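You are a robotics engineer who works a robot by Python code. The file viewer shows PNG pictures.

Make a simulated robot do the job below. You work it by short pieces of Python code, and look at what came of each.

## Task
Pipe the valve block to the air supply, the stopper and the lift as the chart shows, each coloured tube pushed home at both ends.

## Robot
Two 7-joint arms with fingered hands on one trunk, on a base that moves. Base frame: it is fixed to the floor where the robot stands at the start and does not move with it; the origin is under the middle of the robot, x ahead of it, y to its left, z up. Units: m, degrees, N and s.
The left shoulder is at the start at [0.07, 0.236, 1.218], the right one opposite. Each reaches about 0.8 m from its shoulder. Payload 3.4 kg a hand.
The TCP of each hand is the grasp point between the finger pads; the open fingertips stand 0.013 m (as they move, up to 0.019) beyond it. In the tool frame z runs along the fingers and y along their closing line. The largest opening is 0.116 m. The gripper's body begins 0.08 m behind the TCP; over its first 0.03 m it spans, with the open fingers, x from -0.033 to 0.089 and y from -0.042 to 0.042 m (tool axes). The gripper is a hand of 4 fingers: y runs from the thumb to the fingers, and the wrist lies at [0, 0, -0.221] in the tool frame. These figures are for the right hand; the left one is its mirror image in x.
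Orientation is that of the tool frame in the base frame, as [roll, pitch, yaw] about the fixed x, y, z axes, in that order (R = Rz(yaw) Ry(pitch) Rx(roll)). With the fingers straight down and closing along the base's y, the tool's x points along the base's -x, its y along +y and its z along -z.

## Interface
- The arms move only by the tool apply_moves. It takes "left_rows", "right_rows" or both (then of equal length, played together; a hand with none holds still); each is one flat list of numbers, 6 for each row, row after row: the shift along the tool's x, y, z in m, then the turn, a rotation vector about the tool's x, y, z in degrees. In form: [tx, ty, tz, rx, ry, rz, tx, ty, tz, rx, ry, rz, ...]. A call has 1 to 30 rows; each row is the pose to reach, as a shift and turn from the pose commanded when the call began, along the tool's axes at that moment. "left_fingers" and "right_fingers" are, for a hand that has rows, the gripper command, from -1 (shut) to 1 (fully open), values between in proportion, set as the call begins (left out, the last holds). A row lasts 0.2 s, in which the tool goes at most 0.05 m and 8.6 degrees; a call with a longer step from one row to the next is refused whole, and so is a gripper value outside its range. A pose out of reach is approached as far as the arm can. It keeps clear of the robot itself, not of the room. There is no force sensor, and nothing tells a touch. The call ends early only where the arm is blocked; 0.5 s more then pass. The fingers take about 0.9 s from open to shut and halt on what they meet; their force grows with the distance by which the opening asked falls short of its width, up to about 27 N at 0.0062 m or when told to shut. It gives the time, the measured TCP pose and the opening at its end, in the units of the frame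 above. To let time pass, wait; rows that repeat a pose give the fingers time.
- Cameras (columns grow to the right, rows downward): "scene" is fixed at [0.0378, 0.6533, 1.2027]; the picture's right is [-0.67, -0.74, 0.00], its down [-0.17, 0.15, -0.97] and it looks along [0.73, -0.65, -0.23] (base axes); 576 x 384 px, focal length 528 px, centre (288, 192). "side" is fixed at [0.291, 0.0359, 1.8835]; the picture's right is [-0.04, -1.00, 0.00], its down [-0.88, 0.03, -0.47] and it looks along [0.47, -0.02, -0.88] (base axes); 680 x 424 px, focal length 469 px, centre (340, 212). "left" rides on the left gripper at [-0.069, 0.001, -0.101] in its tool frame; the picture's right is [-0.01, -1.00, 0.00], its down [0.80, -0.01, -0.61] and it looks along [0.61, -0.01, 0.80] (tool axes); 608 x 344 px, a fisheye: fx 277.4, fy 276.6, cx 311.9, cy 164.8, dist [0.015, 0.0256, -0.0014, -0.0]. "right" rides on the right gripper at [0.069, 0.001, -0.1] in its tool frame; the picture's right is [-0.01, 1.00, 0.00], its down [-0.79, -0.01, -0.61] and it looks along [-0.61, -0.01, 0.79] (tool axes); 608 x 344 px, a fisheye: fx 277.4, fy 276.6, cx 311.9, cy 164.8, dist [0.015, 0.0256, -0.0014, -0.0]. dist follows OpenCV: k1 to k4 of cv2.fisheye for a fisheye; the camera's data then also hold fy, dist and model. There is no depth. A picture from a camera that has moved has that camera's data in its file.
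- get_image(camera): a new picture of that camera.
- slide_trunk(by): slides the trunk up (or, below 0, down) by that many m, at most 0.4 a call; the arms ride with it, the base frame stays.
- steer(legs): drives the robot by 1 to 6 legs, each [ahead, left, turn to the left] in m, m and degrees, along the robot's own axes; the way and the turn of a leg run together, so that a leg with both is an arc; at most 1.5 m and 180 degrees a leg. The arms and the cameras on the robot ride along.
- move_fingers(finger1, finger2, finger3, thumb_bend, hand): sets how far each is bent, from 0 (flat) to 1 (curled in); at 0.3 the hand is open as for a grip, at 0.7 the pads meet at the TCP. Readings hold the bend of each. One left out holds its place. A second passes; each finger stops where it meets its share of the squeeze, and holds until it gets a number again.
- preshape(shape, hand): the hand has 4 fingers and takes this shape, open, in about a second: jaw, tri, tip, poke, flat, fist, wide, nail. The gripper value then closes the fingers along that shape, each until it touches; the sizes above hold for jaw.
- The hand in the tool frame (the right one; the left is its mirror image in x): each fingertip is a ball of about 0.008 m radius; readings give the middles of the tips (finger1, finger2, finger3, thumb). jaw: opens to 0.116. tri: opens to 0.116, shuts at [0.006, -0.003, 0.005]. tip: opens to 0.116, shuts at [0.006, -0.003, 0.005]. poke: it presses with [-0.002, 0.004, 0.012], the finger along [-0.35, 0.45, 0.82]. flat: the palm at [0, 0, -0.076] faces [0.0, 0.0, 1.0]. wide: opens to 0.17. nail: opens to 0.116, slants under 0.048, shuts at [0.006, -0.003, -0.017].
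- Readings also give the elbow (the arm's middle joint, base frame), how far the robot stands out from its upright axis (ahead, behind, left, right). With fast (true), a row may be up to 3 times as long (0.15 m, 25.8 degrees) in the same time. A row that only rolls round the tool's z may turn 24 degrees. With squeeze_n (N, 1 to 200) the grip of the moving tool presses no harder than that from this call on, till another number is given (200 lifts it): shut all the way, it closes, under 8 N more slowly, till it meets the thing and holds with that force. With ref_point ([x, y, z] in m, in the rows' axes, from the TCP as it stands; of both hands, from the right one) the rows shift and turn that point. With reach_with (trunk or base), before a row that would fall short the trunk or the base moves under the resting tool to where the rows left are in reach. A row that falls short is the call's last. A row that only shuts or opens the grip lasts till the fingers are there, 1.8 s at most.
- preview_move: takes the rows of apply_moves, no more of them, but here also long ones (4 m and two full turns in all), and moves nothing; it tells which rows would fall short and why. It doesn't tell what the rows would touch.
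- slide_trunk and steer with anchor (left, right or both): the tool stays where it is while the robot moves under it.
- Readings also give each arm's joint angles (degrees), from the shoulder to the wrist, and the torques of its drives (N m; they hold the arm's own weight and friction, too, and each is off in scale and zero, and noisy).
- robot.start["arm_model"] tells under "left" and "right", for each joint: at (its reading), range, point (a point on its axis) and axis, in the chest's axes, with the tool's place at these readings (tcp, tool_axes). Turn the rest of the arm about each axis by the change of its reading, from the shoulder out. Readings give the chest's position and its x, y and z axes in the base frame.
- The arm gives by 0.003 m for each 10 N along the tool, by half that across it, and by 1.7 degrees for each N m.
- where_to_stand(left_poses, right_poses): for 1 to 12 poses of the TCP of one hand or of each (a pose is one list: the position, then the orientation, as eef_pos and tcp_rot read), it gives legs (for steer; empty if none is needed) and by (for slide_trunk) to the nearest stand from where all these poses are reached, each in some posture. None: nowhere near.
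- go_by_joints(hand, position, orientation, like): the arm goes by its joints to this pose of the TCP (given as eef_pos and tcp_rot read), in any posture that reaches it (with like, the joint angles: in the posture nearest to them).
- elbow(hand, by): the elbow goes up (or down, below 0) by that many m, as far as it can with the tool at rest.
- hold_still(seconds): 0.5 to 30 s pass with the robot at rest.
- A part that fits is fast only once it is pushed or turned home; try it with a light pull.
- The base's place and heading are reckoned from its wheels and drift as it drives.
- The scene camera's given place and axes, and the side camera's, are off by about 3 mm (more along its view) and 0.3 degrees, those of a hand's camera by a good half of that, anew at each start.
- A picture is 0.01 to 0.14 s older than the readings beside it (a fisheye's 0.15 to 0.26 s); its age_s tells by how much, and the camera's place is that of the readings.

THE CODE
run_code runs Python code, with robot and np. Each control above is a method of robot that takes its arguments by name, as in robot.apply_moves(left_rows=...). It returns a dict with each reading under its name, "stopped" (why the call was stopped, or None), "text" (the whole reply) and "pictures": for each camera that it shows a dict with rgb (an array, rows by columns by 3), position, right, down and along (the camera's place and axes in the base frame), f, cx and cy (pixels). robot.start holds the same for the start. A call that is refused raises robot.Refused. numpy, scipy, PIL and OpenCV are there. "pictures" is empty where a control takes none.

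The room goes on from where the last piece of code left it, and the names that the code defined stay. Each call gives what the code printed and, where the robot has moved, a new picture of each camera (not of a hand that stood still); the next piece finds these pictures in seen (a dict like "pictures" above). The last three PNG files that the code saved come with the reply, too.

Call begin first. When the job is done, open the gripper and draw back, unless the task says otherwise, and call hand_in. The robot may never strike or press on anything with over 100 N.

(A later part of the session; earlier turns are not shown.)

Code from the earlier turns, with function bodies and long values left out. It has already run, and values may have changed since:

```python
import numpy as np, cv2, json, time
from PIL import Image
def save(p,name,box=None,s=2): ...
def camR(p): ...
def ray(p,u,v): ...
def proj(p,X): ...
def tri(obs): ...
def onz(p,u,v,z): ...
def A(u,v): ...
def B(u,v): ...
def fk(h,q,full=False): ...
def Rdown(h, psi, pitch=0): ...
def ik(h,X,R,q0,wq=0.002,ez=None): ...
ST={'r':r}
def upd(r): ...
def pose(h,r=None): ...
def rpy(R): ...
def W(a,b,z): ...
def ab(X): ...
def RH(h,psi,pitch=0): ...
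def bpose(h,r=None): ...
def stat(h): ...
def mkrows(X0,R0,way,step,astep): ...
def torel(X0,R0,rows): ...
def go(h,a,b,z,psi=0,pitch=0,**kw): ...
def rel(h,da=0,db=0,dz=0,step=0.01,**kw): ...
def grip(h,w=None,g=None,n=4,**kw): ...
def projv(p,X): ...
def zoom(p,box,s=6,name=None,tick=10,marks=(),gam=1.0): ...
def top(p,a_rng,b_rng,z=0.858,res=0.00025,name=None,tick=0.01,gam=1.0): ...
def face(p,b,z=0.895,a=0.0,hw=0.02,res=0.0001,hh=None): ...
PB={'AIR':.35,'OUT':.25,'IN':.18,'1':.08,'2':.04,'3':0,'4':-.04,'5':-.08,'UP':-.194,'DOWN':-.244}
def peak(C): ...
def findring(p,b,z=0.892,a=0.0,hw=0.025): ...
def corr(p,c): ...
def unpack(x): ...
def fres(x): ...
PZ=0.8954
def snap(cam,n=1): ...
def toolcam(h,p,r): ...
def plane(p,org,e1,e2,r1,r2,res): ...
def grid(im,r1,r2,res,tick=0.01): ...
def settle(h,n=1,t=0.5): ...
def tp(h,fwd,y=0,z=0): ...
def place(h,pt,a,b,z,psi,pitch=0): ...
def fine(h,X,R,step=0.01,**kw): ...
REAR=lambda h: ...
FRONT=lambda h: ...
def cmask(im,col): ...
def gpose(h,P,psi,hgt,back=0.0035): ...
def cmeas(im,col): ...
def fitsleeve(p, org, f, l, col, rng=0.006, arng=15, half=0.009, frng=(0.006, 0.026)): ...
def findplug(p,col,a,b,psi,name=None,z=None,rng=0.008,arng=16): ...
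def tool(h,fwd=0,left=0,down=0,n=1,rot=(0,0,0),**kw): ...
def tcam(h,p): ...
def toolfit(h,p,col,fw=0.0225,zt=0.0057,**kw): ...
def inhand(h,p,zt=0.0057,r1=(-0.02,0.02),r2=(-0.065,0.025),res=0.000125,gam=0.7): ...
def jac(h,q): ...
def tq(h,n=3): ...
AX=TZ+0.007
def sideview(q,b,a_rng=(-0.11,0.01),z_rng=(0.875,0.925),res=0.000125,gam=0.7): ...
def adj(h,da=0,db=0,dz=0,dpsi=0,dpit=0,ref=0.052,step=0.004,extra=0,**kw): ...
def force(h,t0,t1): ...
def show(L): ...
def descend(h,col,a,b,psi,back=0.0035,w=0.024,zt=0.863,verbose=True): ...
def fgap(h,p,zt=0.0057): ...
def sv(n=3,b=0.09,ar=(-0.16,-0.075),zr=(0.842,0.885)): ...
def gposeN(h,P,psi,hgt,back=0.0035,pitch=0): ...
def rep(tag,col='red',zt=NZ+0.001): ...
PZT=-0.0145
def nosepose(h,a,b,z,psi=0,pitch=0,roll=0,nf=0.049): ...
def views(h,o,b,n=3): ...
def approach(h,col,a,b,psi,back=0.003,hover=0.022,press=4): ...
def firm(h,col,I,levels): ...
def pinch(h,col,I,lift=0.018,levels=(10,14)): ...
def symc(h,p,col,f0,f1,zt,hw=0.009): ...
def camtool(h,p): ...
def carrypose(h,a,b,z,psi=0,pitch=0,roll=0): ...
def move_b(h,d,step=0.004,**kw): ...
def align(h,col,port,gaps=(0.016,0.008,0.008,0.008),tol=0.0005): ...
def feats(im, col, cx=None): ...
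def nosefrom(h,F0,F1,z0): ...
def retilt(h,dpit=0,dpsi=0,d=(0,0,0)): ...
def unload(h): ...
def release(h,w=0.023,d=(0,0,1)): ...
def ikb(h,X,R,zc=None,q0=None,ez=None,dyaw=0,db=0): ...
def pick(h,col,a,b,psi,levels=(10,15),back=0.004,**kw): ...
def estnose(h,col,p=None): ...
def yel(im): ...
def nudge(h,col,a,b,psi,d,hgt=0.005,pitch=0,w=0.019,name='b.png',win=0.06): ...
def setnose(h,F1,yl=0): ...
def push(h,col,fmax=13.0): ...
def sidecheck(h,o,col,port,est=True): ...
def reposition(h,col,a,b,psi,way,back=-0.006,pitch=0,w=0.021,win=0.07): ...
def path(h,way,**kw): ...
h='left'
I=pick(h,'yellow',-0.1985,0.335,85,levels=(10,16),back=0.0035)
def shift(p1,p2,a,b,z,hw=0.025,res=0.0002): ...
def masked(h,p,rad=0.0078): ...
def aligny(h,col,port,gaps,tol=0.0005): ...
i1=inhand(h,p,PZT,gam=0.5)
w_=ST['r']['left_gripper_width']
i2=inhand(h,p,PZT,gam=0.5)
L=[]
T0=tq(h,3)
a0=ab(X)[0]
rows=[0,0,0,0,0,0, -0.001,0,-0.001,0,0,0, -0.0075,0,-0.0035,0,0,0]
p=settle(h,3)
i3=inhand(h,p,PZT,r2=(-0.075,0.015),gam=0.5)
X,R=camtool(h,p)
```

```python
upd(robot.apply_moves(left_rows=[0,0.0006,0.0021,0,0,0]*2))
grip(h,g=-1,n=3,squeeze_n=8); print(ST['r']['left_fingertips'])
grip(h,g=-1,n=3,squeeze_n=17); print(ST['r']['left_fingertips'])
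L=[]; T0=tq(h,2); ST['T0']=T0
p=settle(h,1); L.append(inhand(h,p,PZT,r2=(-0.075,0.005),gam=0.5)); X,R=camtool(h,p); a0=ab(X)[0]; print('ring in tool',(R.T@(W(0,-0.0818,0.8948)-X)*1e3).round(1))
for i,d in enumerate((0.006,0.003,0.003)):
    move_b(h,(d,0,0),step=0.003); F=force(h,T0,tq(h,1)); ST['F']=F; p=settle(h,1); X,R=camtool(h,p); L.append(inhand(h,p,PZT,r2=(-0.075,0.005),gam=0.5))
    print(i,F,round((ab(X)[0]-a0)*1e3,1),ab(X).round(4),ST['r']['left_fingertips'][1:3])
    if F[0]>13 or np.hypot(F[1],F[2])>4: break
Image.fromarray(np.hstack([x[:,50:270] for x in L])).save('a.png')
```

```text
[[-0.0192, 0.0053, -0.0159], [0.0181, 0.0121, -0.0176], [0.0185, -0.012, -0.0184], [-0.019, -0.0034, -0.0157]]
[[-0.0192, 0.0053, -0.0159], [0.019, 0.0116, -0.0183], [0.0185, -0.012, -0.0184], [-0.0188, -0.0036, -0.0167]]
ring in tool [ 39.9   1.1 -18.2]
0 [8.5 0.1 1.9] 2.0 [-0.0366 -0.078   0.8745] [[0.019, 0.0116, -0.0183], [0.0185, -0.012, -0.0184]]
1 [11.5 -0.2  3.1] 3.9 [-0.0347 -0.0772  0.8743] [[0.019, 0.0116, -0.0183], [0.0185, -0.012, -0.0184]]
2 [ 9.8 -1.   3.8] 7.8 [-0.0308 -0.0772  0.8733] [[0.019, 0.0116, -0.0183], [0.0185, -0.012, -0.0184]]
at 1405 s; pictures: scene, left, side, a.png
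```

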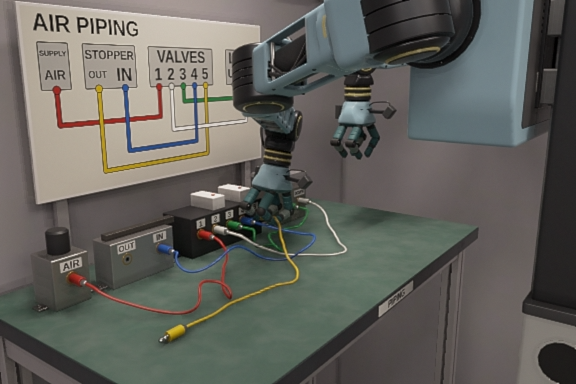

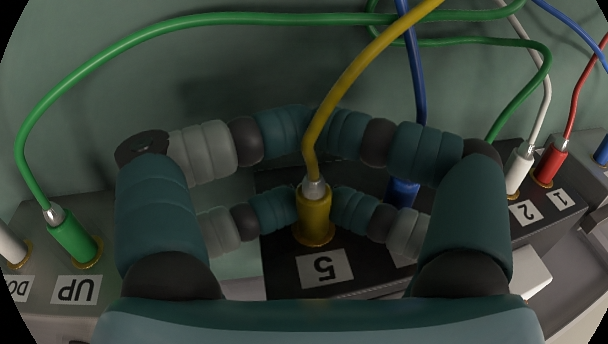

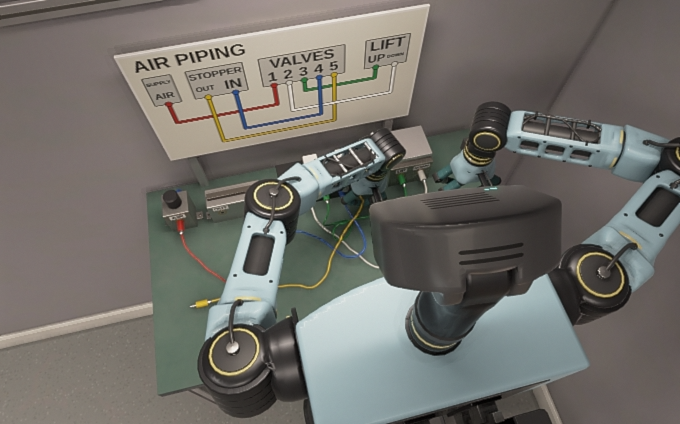

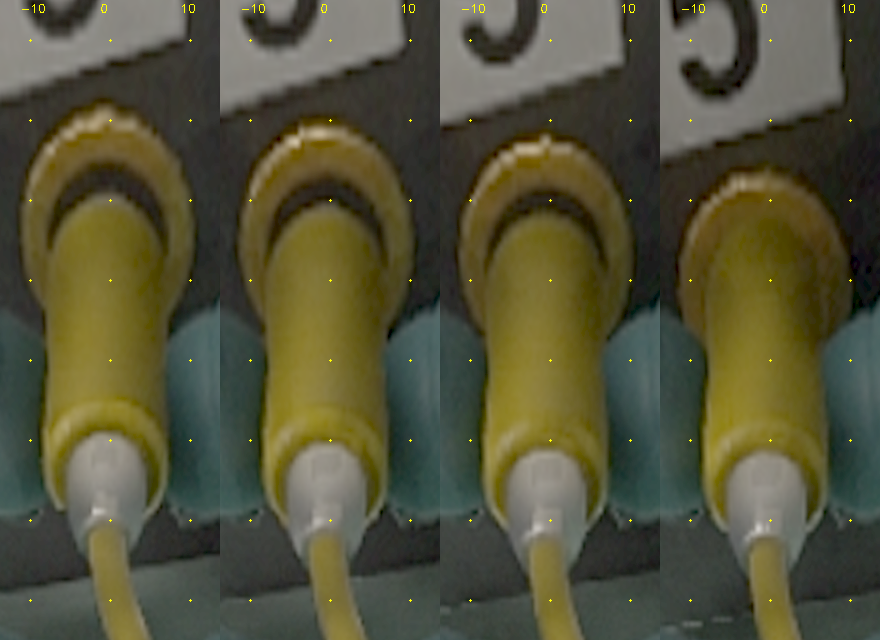

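```python
move_b(h,(0.0015,0,0),step=0.003); F=force(h,T0,tq(h,2)); ST['F']=F; print(F); p=settle(h,1); i4=inhand(h,p,PZT,r2=(-0.075,0.025),gam=0.5)
unload(h); grip(h,w=0.021); p=settle(h,2); i5=inhand(h,p,PZT,r2=(-0.075,0.025),gam=0.5)
move_b(h,np.array([0,-0.15,0.99])*0.009,step=0.005); grip(h,w=0.032); p=settle(h,2); i6=inhand(h,p,PZT,r2=(-0.075,0.025),gam=0.5)
Image.fromarray(np.hstack([i4,i5,i6])).save('a.png'); Image.fromarray((255*(p['rgb']/255.)**0.6).astype(np.uint8)).resize((1216,688)).save('b.png'); stat(h)
```

```text
[11.5 -0.7  3.5]
unloaded [1.4 0.8 1.8]
left [-0.0311 -0.0763  0.8842] -0.58 -3.8 11.97 w 0.0317 q [75.7, -8.3, -102.7, 55.8, 75.4, -82.9, -21.9] el [-0.191  0.134  1.191]
at 1416 s; pictures: scene, left, side, a.png, b.png
```

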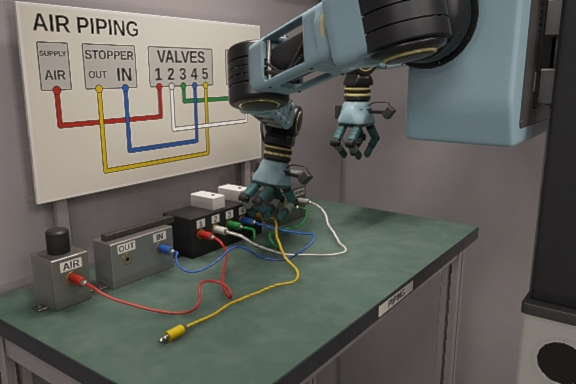

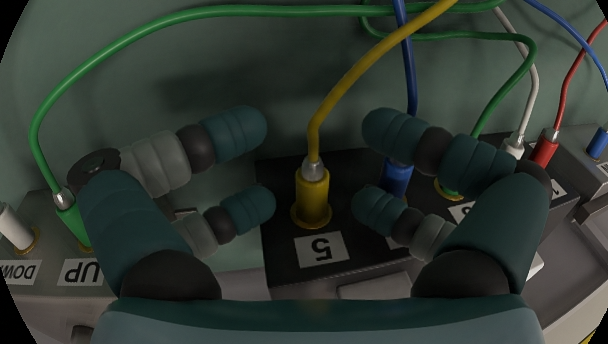

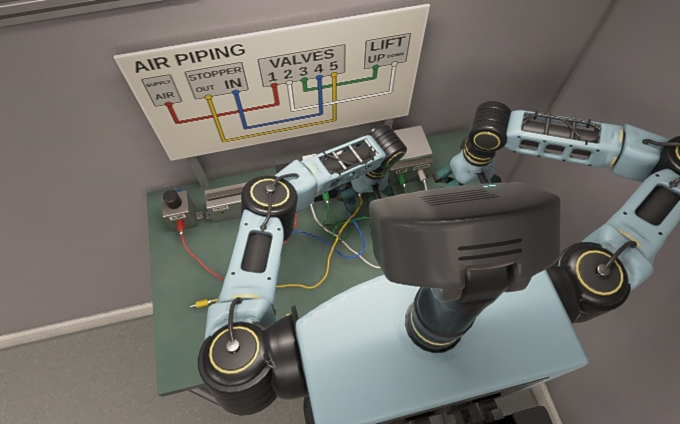

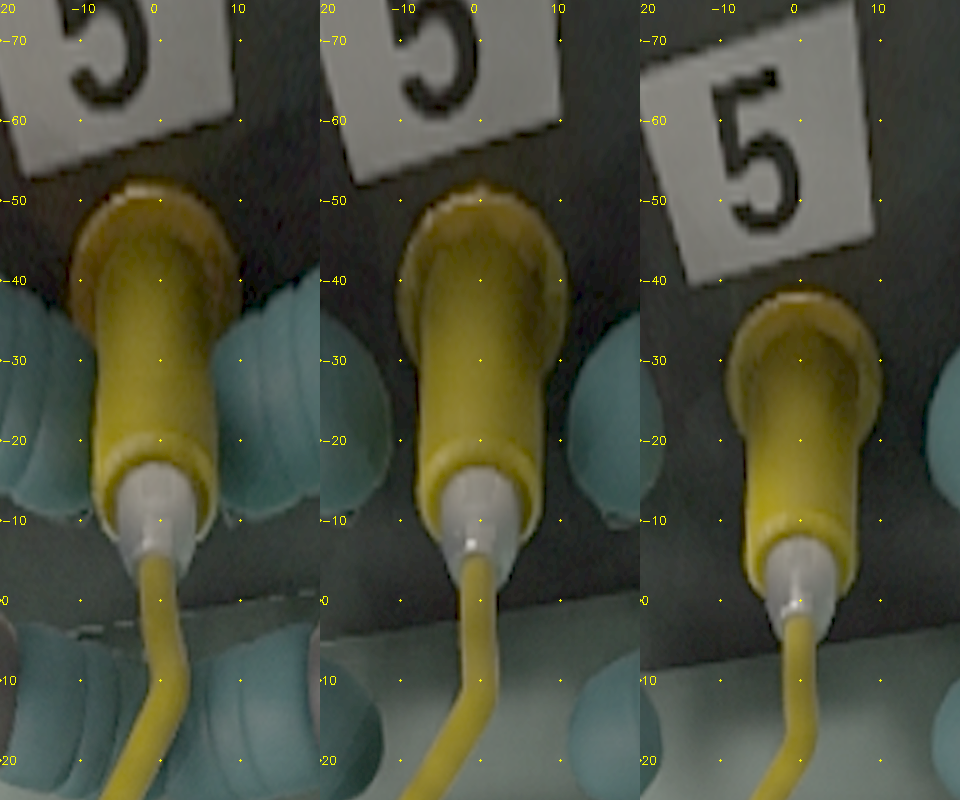

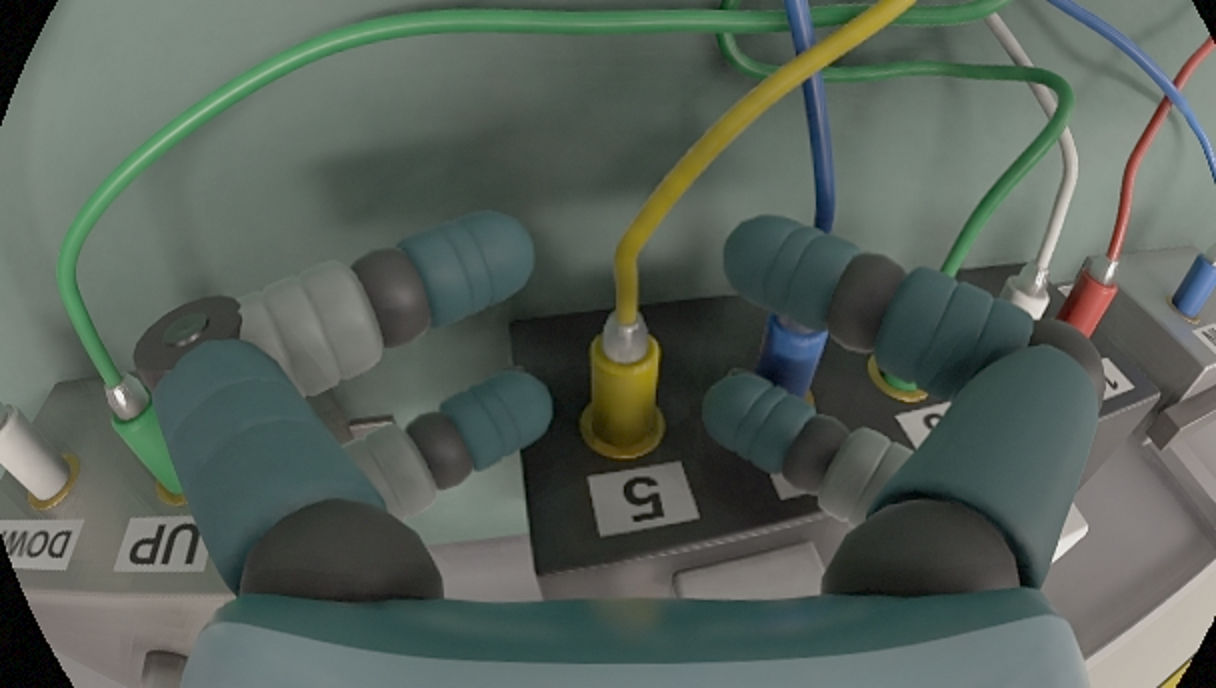

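```python
move_b(h,(-0.004,-0.004,0.025),step=0.008); move_b(h,(-0.02,0,0.04),step=0.015)
go(h,-0.10,0.05,1.0,10,0,step=0.02,astep=5)
r=upd(robot.slide_trunk(by=1.32-ST['r']['chest position'][2],anchor='both')); print(r['stopped'],r['chest position'],r['stands out'])
path(h,[(W(-0.17,0.22,0.99),RH(h,50,0)),gposeN(h,(-0.21,0.33),80,0.10,0,0)],step=0.02,astep=5)
p=settle(h,2); top(p,(-0.30,-0.10),(0.2,0.42),AX,0.0003,'a.png',0.02); stat(h)
```

```text
None [0.3837, -0.0914, 1.315] [0.463, 0.263, 0.427, 0.545]
left [-0.2126  0.3107  0.9403] 79.82 0.2 0.0 w 0.0317 q [68.8, 91.1, -102.5, 128.8, 67.7, -63.9, 32.6] el [-0.429  0.475  1.304]
at 1427 s; pictures: scene, left, side, a.png
```

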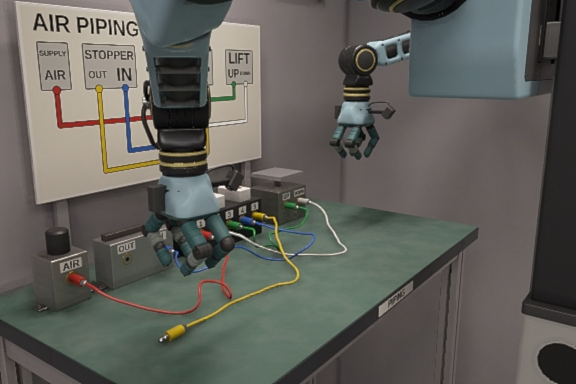

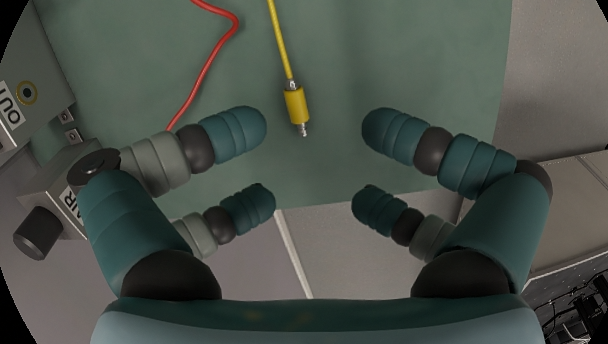

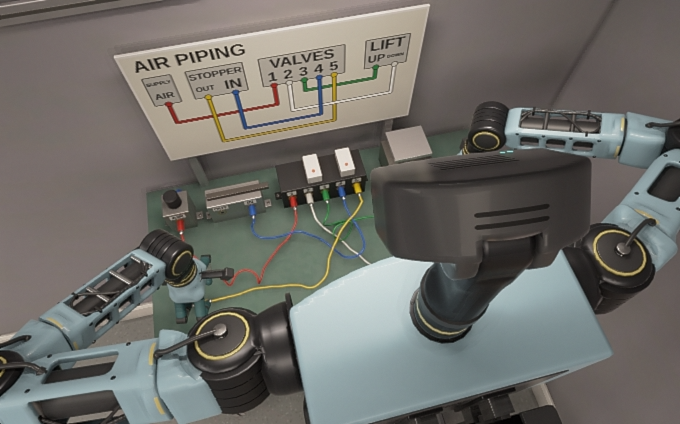

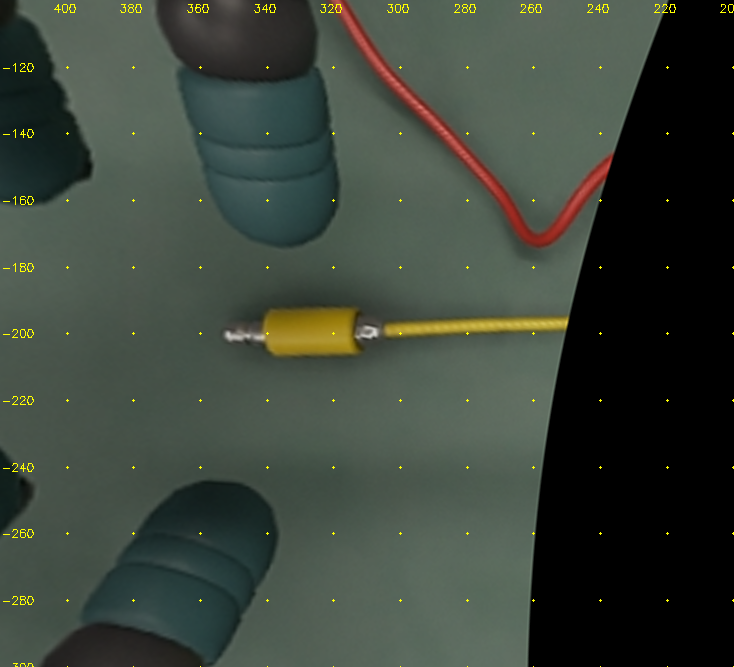

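```python
grip(h,w=0.022)
I=pick(h,'yellow',-0.1995,0.326,92,levels=(9,),back=0.004,press=5); I0=I[0]
stat(h); print(ST['r']['left_fingertips'])
```

```text
hover (array([-0.1993,  0.3263,  0.858 ]), 92.0, np.float64(0.0138))
low (array([-0.1998,  0.3271,  0.858 ]), 92.0, np.float64(0.0132)) [ 0.0231 -0.0001 -0.0109] 0.8471
down [-1.2 -2.7 -7.1] [37.49, 0.38, -1.27, 13.77] [-0.1974  0.3039  0.8414]
F0 [46.6 16.1  4.5]
lift 38.32 [-6.7, 5.7]
firm 9 38.32 [-6.5, 5.5] [-0.0182, -0.0184, -0.0176, -0.0179]
F [47.5 17.2  6.4] nose fwd 49.4 left 0.9 z -16.8 pitch 2.3 [-17.4 -17.9 -18.9]
left [-0.1969  0.3055  0.8568] 92.12 0.1 -0.1 w 0.0021 q [65.9, 77.5, -111.5, 114.7, 62.0, -52.5, 50.0] el [-0.376  0.46   1.275]
[[-0.0187, 0.0063, -0.0182], [0.0193, 0.0124, -0.0184], [0.0184, -0.0117, -0.0176], [-0.0188, -0.0068, -0.0179]]
at 1444 s; pictures: scene, left, side, a.png
```

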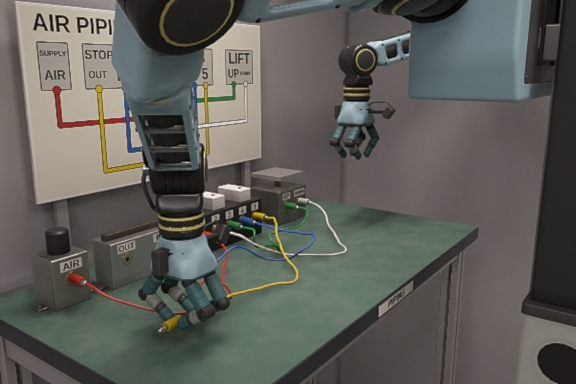

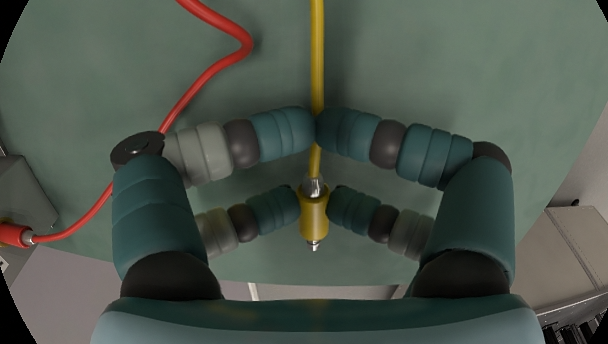

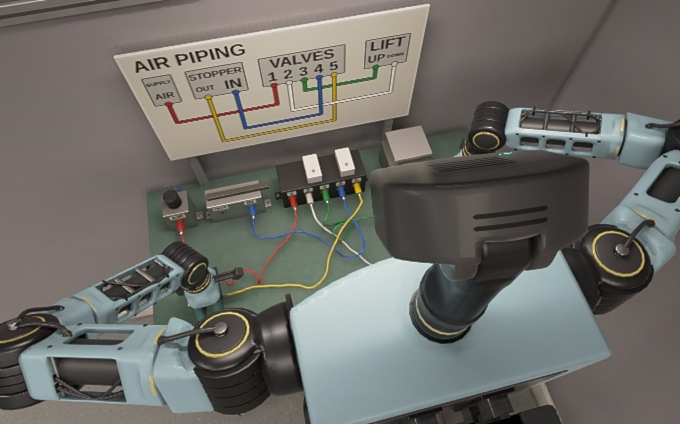

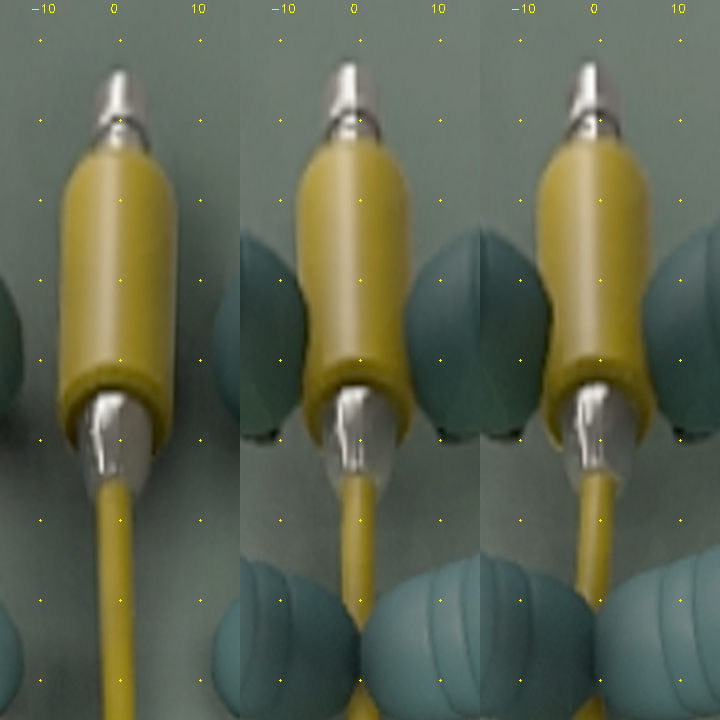

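```python
ST['F0']=np.array([46.6,16.1,5.3])*1e-3
move_b(h,(0,0,0.04),step=0.01)
path(h,[carrypose(h,*x) for x in [(-0.17,0.335,0.955,70,0,0),(-0.12,0.30,0.965,35,0,0),(-0.07,0.26,0.955,8,-1,0),(-0.045,0.25,0.925,0,-2.5,0),(-0.032,0.25,PZ+0.001,0,-2.5,0)]],step=0.010,astep=4)
stat(h); p=estnose(h,'yellow'); print([float(x) for x in fgap(h,p,PZT)],ST['r']['left_fingertips'])
Image.fromarray(np.hstack([I[0],I[-1],inhand(h,p,PZT,gam=0.5)])).save('a.png')
```

```text
left [-0.0816  0.2496  0.877 ] -0.18 -2.2 -0.0 w 0.0021 q [71.2, 58.3, -105.8, 98.9, 71.4, -59.2, -42.7] el [-0.29   0.415  1.255]
F [46.6 16.5  5.7] nose fwd 49.4 left 0.5 z -16.6 pitch 0.9 [-16.8 -17.2 -17.3]
[-6.2, 5.5] [[-0.0187, 0.0063, -0.0182], [0.0193, 0.0124, -0.0184], [0.0184, -0.0117, -0.0176], [-0.0188, -0.0068, -0.0179]]
at 1453 s; pictures: scene, left, side, a.png
```

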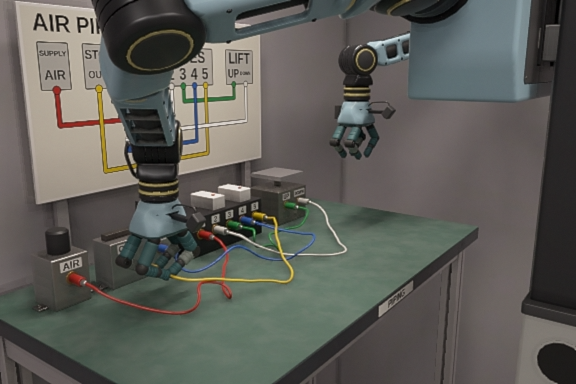

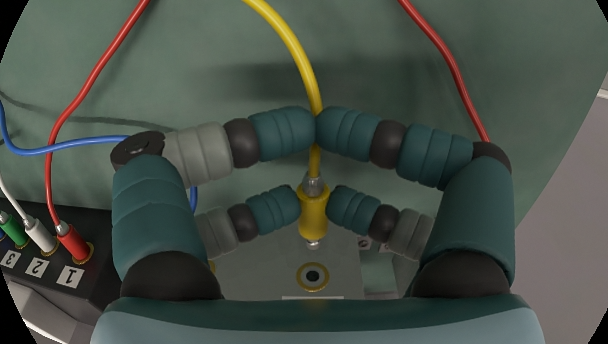

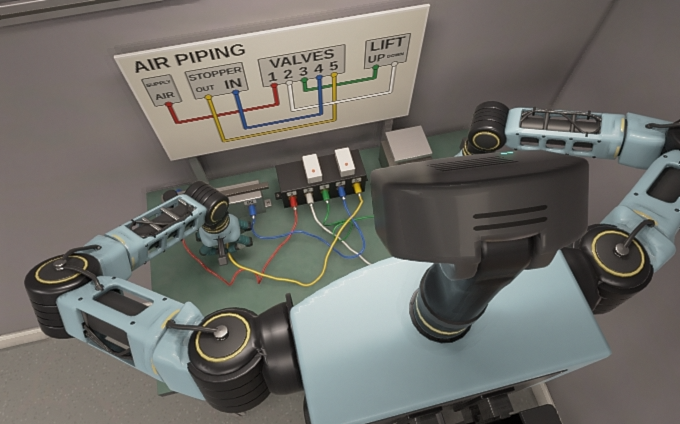

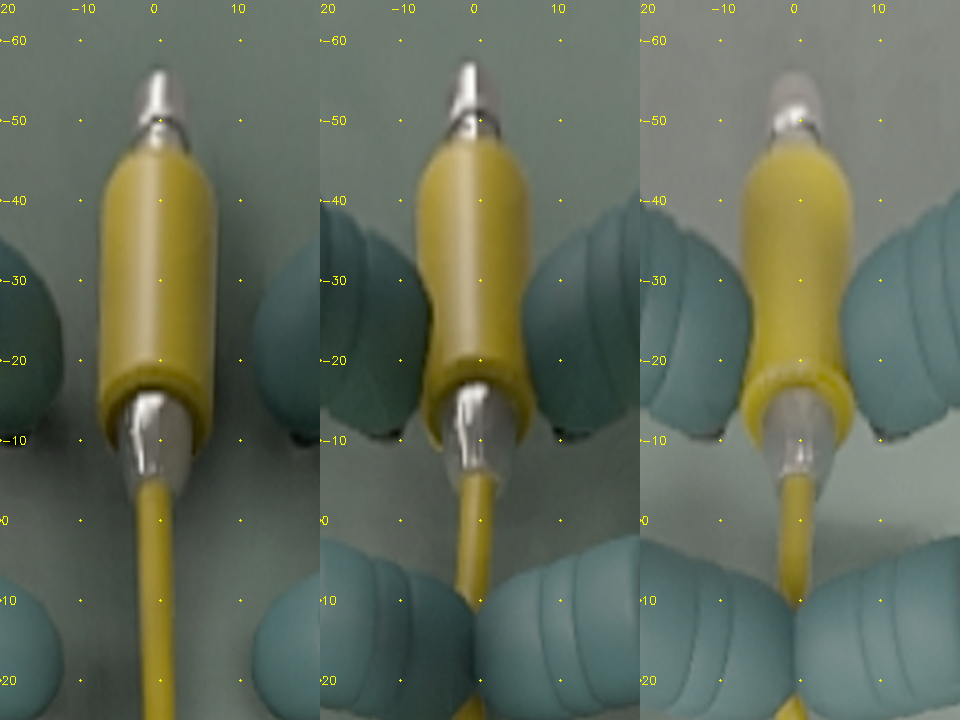

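```python
grip(h,g=-1,n=3,squeeze_n=16); p=estnose(h,'yellow')
retilt(h,2.2-ST['pit'],0.2,(0.004,0,0))
ok=aligny(h,'yellow','OUT',(0.022,0.015,0.012,0.012)); print(ok)
p=estnose(h,'yellow'); stat(h)
Image.fromarray(np.hstack([inhand(h,p,PZT,r2=(-0.085,0.005),gam=0.6),inhand(h,ST['pm'],PZT,r2=(-0.085,0.005),gam=0.6)])).save('a.png')
Image.fromarray((255*(p['rgb']/255.)**0.7).astype(np.uint8)).resize((1216,688)).save('b.png')
```

```text
F [45.9 16.5  5.7] nose fwd 49.4 left 0.7 z -16.0 pitch 1.8 [-16.3 -17.2 -17.3]
nose [-0.028   0.249   0.8948] yl 0.7 w 6.6 ring 0.2493 0.8959 q0.90 err [0.3 1.1]
nose [-0.0216  0.2492  0.8964] yl 0.6 w 6.6 ring 0.2493 0.8963 q0.90 err [ 0.1 -0.2]
nose [-0.0138  0.2494  0.8958] yl 0.7 w 6.6 ring 0.2492 0.8961 q0.85 err [-0.2  0.3]
True
F [45.8 16.4  5.7] nose fwd 49.4 left 0.7 z -15.8 pitch 1.9 [-16.2 -17.1 -17.3]
left [-0.0642  0.2485  0.8792] -0.18 -2.3 -0.0 w 0.0016 q [72.2, 55.4, -106.4, 94.2, 73.9, -58.7, -45.0] el [-0.281  0.411  1.255]
at 1459 s; pictures: scene, left, side, a.png, b.png
```

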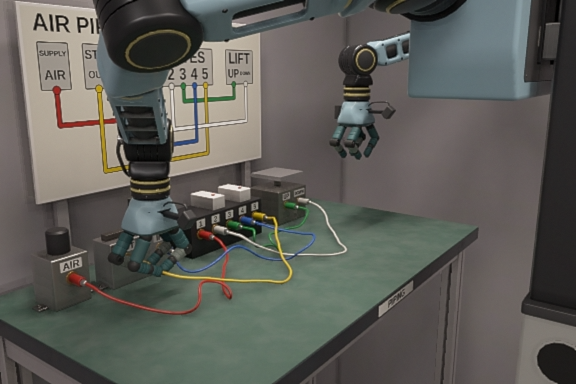

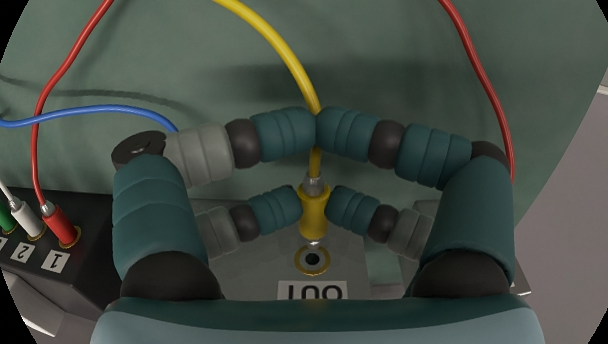

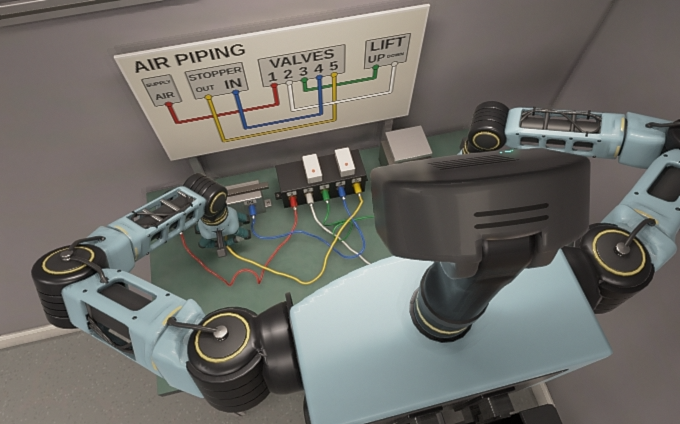

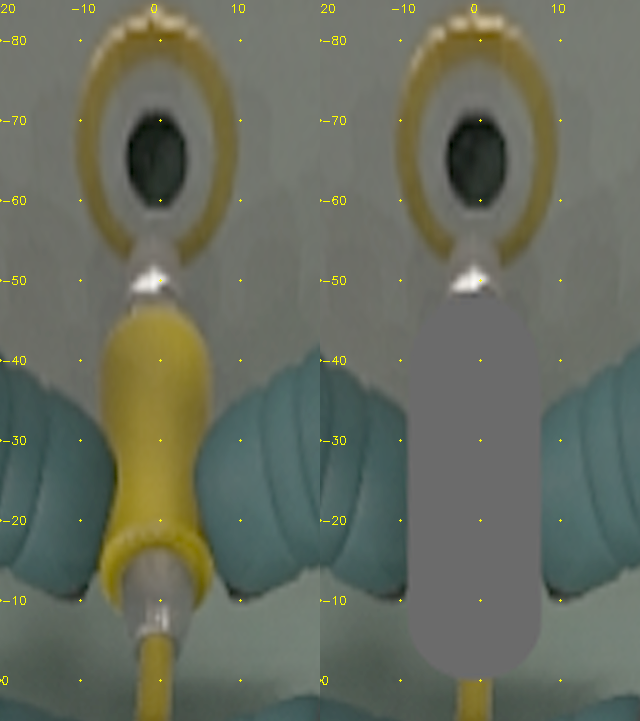

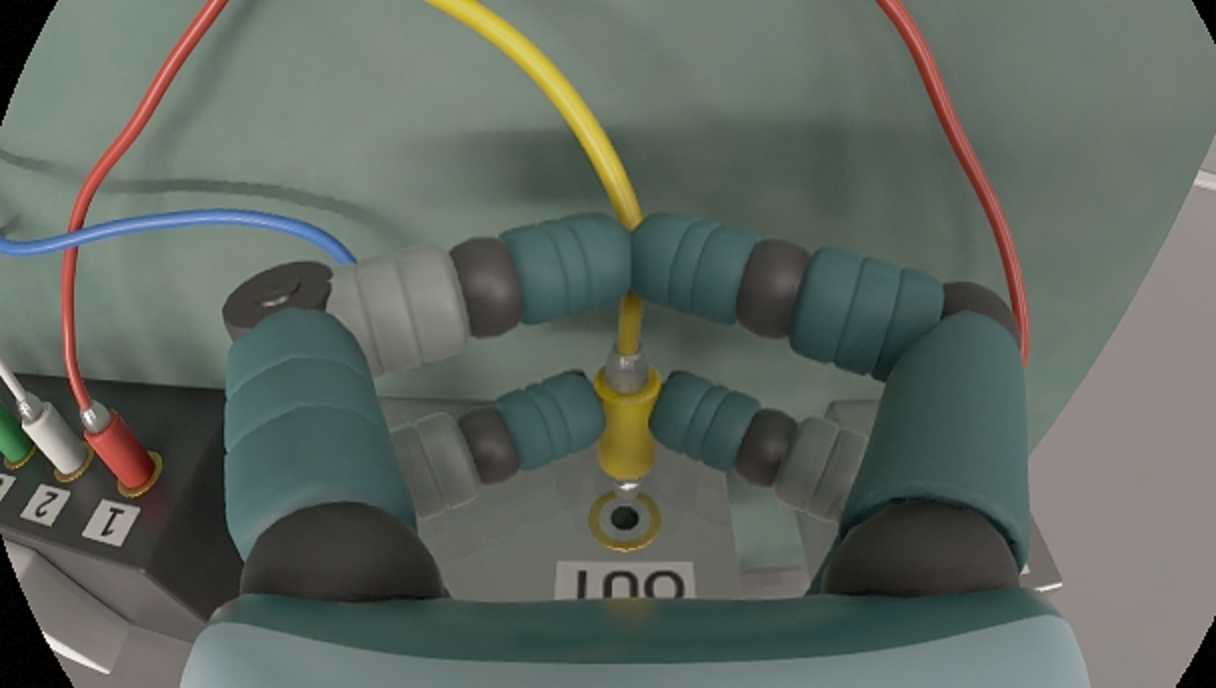

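```python
push(h,'yellow'); stat(h); print(ST['r']['left_fingertips'])
```

```text
cmd 2.0 depth 0.9 [-0.1  0.3  1. ]
cmd 5.0 depth 4.6 [1.5 0.5 1.8]
cmd 8.0 depth 5.5 [2.1 0.4 0.8]
cmd 11.0 depth 6.9 [4.9 0.  0.9]
cmd 14.0 depth 7.7 [6.7 0.2 1.7]
cmd 17.0 depth 11.1 [9.9 0.4 1.1]
cmd 20.0 depth 15.1 [8.7 0.3 1.1]
cmd 22.0 depth 15.3 [10.8  0.8  1.4]
left [-0.0345  0.2495  0.8785] 0.02 -2.3 -0.1 w 0.0016 q [71.7, 50.5, -104.2, 85.2, 77.8, -59.3, -50.2] el [-0.265  0.392  1.25 ]
[[-0.0193, 0.0066, -0.0187], [0.0193, 0.0124, -0.0184], [0.0184, -0.0117, -0.0176], [-0.0191, -0.0059, -0.0172]]
at 1479 s; pictures: scene, left, side, a.png
```

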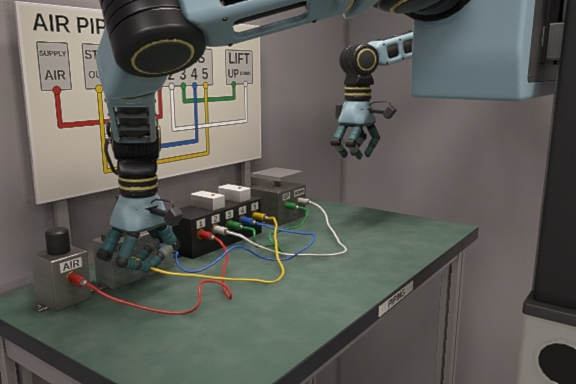

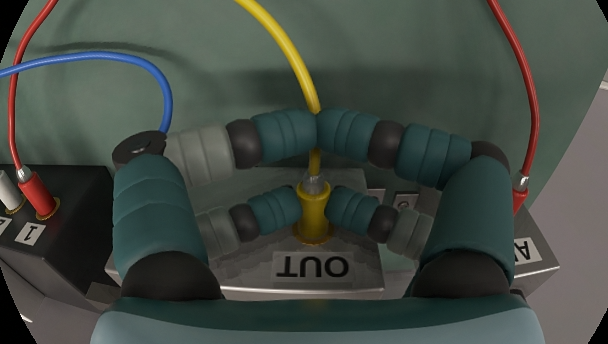

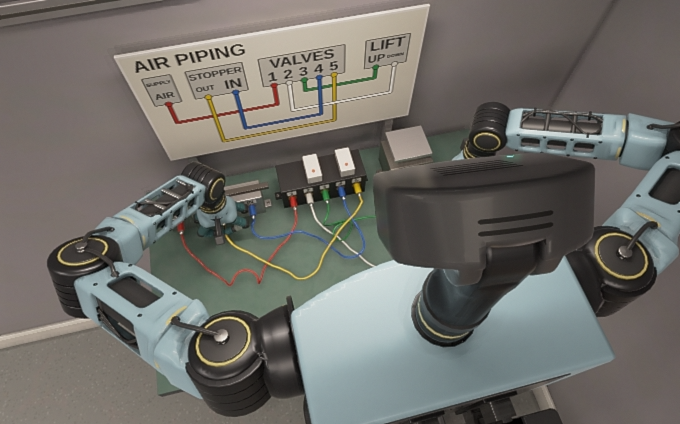

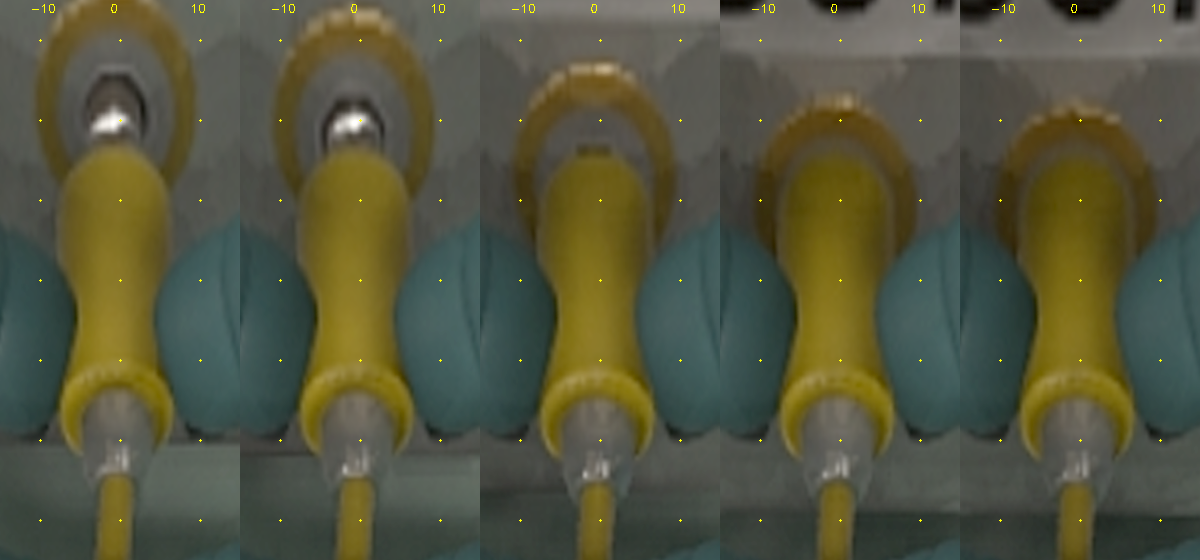

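```python
p=settle(h,3); L=[inhand(h,p,PZT,r1=(-0.014,0.014),r2=(-0.06,-0.005),res=0.0001,gam=0.6)]; X,R=camtool(h,p); print(ab(X))
move_b(h,(0.0025,0,0),step=0.003); F=force(h,ST['T0'],tq(h,2)); ST['F']=F; p=settle(h,3); X,R=camtool(h,p); print(F,ab(X)); L.append(inhand(h,p,PZT,r1=(-0.014,0.014),r2=(-0.06,-0.005),res=0.0001,gam=0.6))
unload(h); p=settle(h,3); L.append(inhand(h,p,PZT,r1=(-0.014,0.014),r2=(-0.06,-0.005),res=0.0001,gam=0.6))
grip(h,w=0.03); p=settle(h,3); L.append(inhand(h,p,PZT,r1=(-0.014,0.014),r2=(-0.06,-0.005),res=0.0001,gam=0.6))
Image.fromarray(np.hstack(L)).save('a.png')
```

```text
[-0.0333  0.249   0.8789]
[13.9  0.3  2. ] [-0.0339  0.2486  0.8775]
unloaded [ 1.5 -0.7 -1.4]
at 1489 s; pictures: scene, left, side, a.png
```

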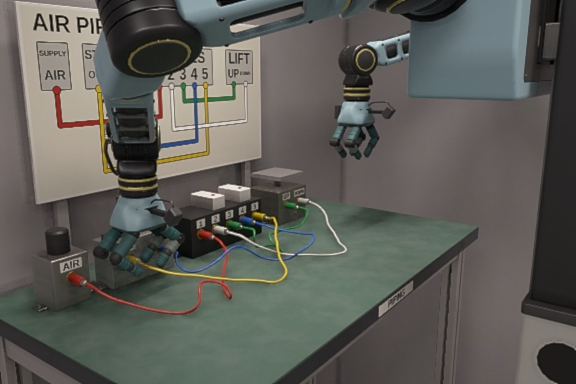

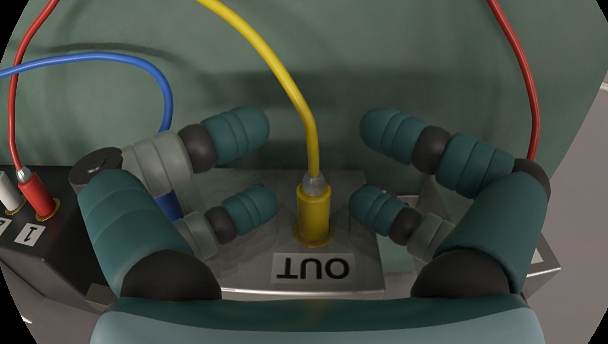

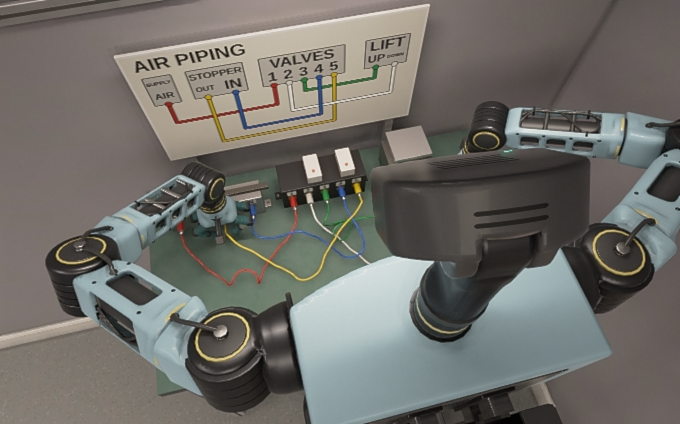

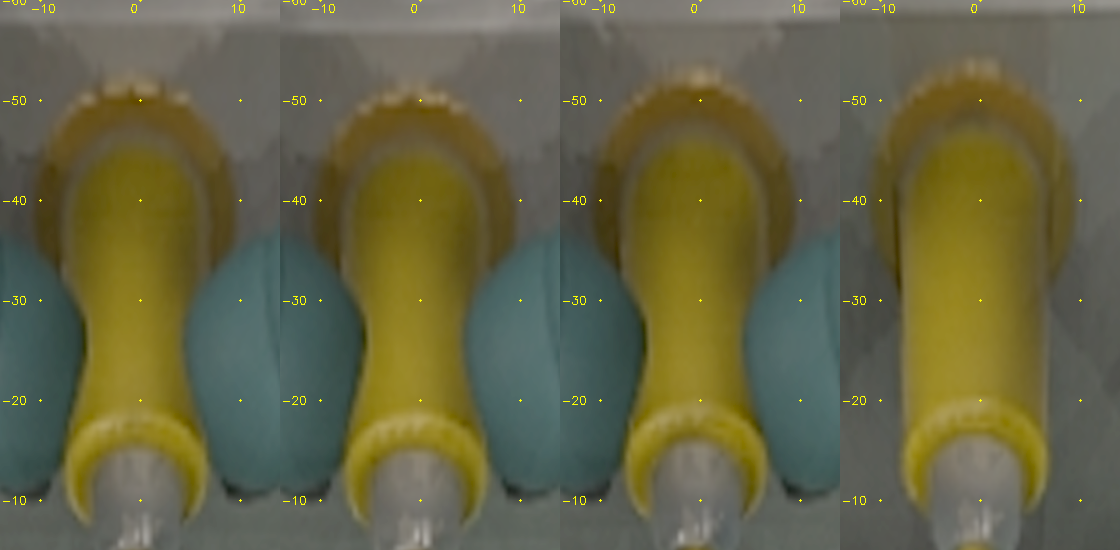

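```python
move_b(h,(0,0,0.02),step=0.007); move_b(h,(-0.025,0,0.05),step=0.015)
path(h,[(W(-0.09,0.24,0.99),RH(h,20,0)),(W(-0.09,0.225,1.0),RH(h,90,0))],step=0.02,astep=6); grip(h,w=0.045)
go(h,-0.022,0.225,0.985,90,0,step=0.012)
p=settle(h,4); stat(h); V={}
for k in ('IN','OUT','AIR'): V[k]=top(p,(-0.05,0.015),(PB[k]-0.015,PB[k]+0.015),PZ,0.0001,None,0.01,0.7)
Image.fromarray(np.hstack([V[k] for k in ('AIR','OUT','IN')])).save('a.png')
```

```text
left [-0.0226  0.226   0.9878] 90.12 -0.0 -0.2 w 0.0448 q [81.7, 53.2, -97.7, 94.2, 83.6, -75.9, 42.3] el [-0.263  0.401  1.284]
at 1498 s; pictures: scene, left, side, a.png
```

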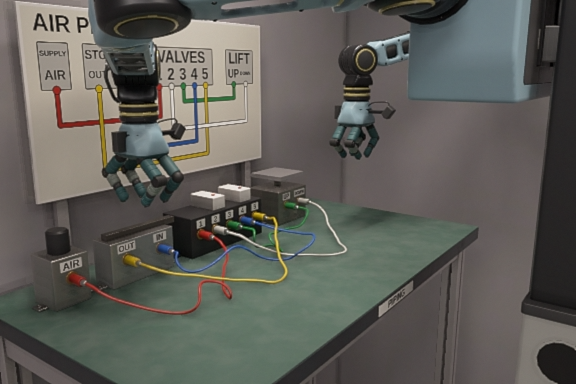

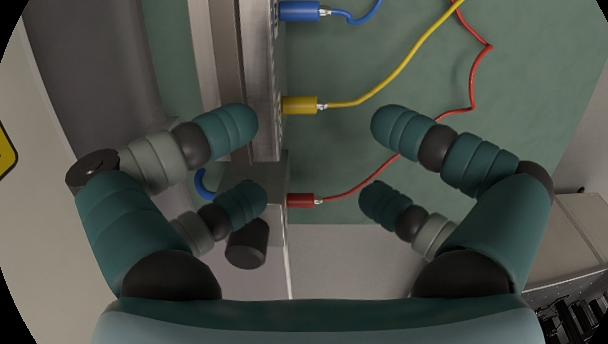

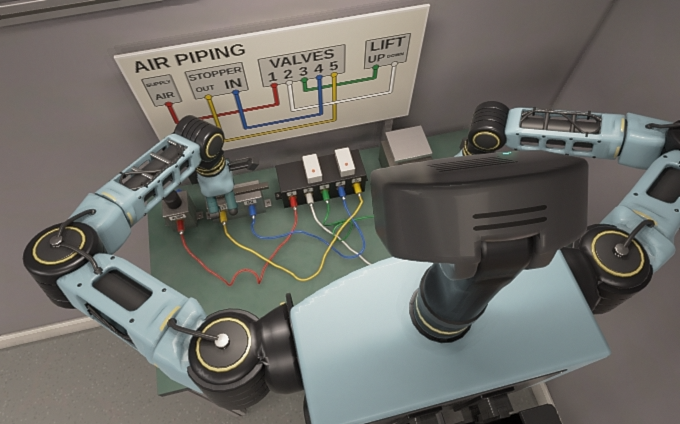

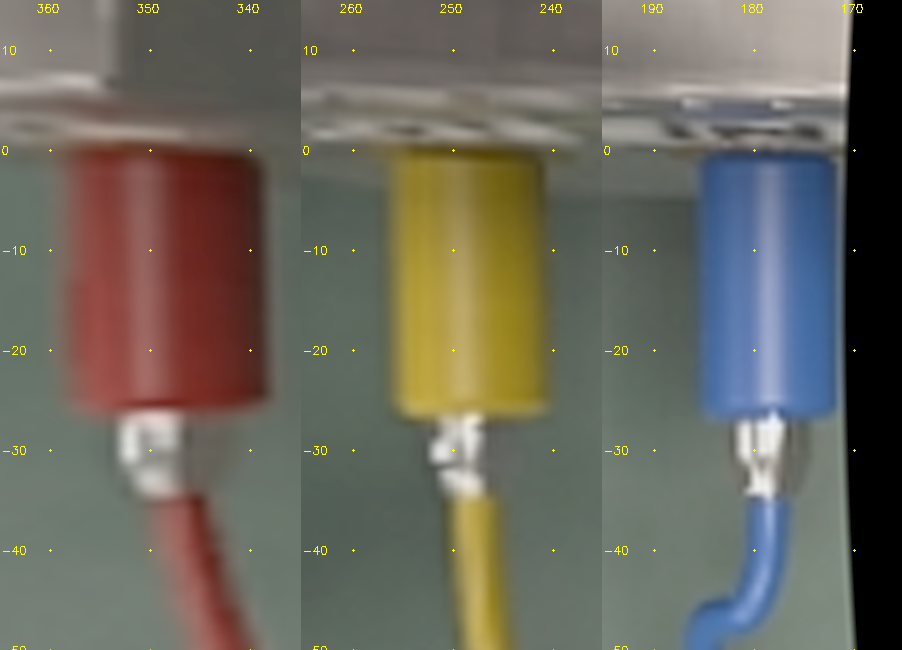

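```python
go(h,-0.025,0.2,1.0,90,0,step=0.015); go(h,-0.025,0.03,1.0,90,0,step=0.02)
p=settle(h,4); stat(h)
for k in ('1','2','3'): V[k]=top(p,(-0.05,0.015),(PB[k]-0.013,PB[k]+0.013),PZ,0.0001,None,0.01,0.7)
path(h,[(W(-0.10,0.2,1.02),RH(h,60,0)),(W(-0.15,0.33,1.04),RH(h,20,0))],step=0.02,astep=6)
g='right'; grip(g,w=0.045)
path(g,[(W(-0.11,-0.2,1.01),RH(g,-90,0))],step=0.02,astep=6); go(g,-0.025,-0.075,1.0,-90,0,step=0.015)
q=settle(g,4); stat(g)
for k in ('4','5'): V[k]=top(q,(-0.05,0.015),(PB[k]-0.013,PB[k]+0.013),PZ,0.0001,None,0.01,0.7)
go(g,-0.025,-0.22,1.005,-90,0,step=0.015)
q=settle(g,4); stat(g)
for k in ('UP','DOWN'): V[k]=top(q,(-0.05,0.015),(PB[k]-0.015,PB[k]+0.015),PZ,0.0001,None,0.01,0.7)
Image.fromarray(np.hstack([V[k] for k in '12345'])).save('a.png'); Image.fromarray(np.hstack([V[k] for k in ('UP','DOWN')])).save('b.png')
```

```text
left [-0.0254  0.0322  1.0021] 89.92 0.3 0.1 w 0.0448 q [81.2, 24.4, -95.1, 86.3, 82.6, -80.5, 62.7] el [-0.191  0.287  1.276]
right [-0.025  -0.0747  0.9984] -90.08 -0.2 -0.2 w 0.0454 q [83.2, 18.7, -97.3, 82.2, 84.8, -80.0, 64.5] el [-0.182 -0.335  1.278]
right [-0.0248 -0.224   1.0037] -89.88 -0.1 -0.1 w 0.0454 q [84.0, 43.5, -98.0, 94.9, 84.5, -78.4, 52.2] el [-0.229 -0.442  1.289]
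at 1518 s; pictures: scene, right, left, side, a.png, b.png
```

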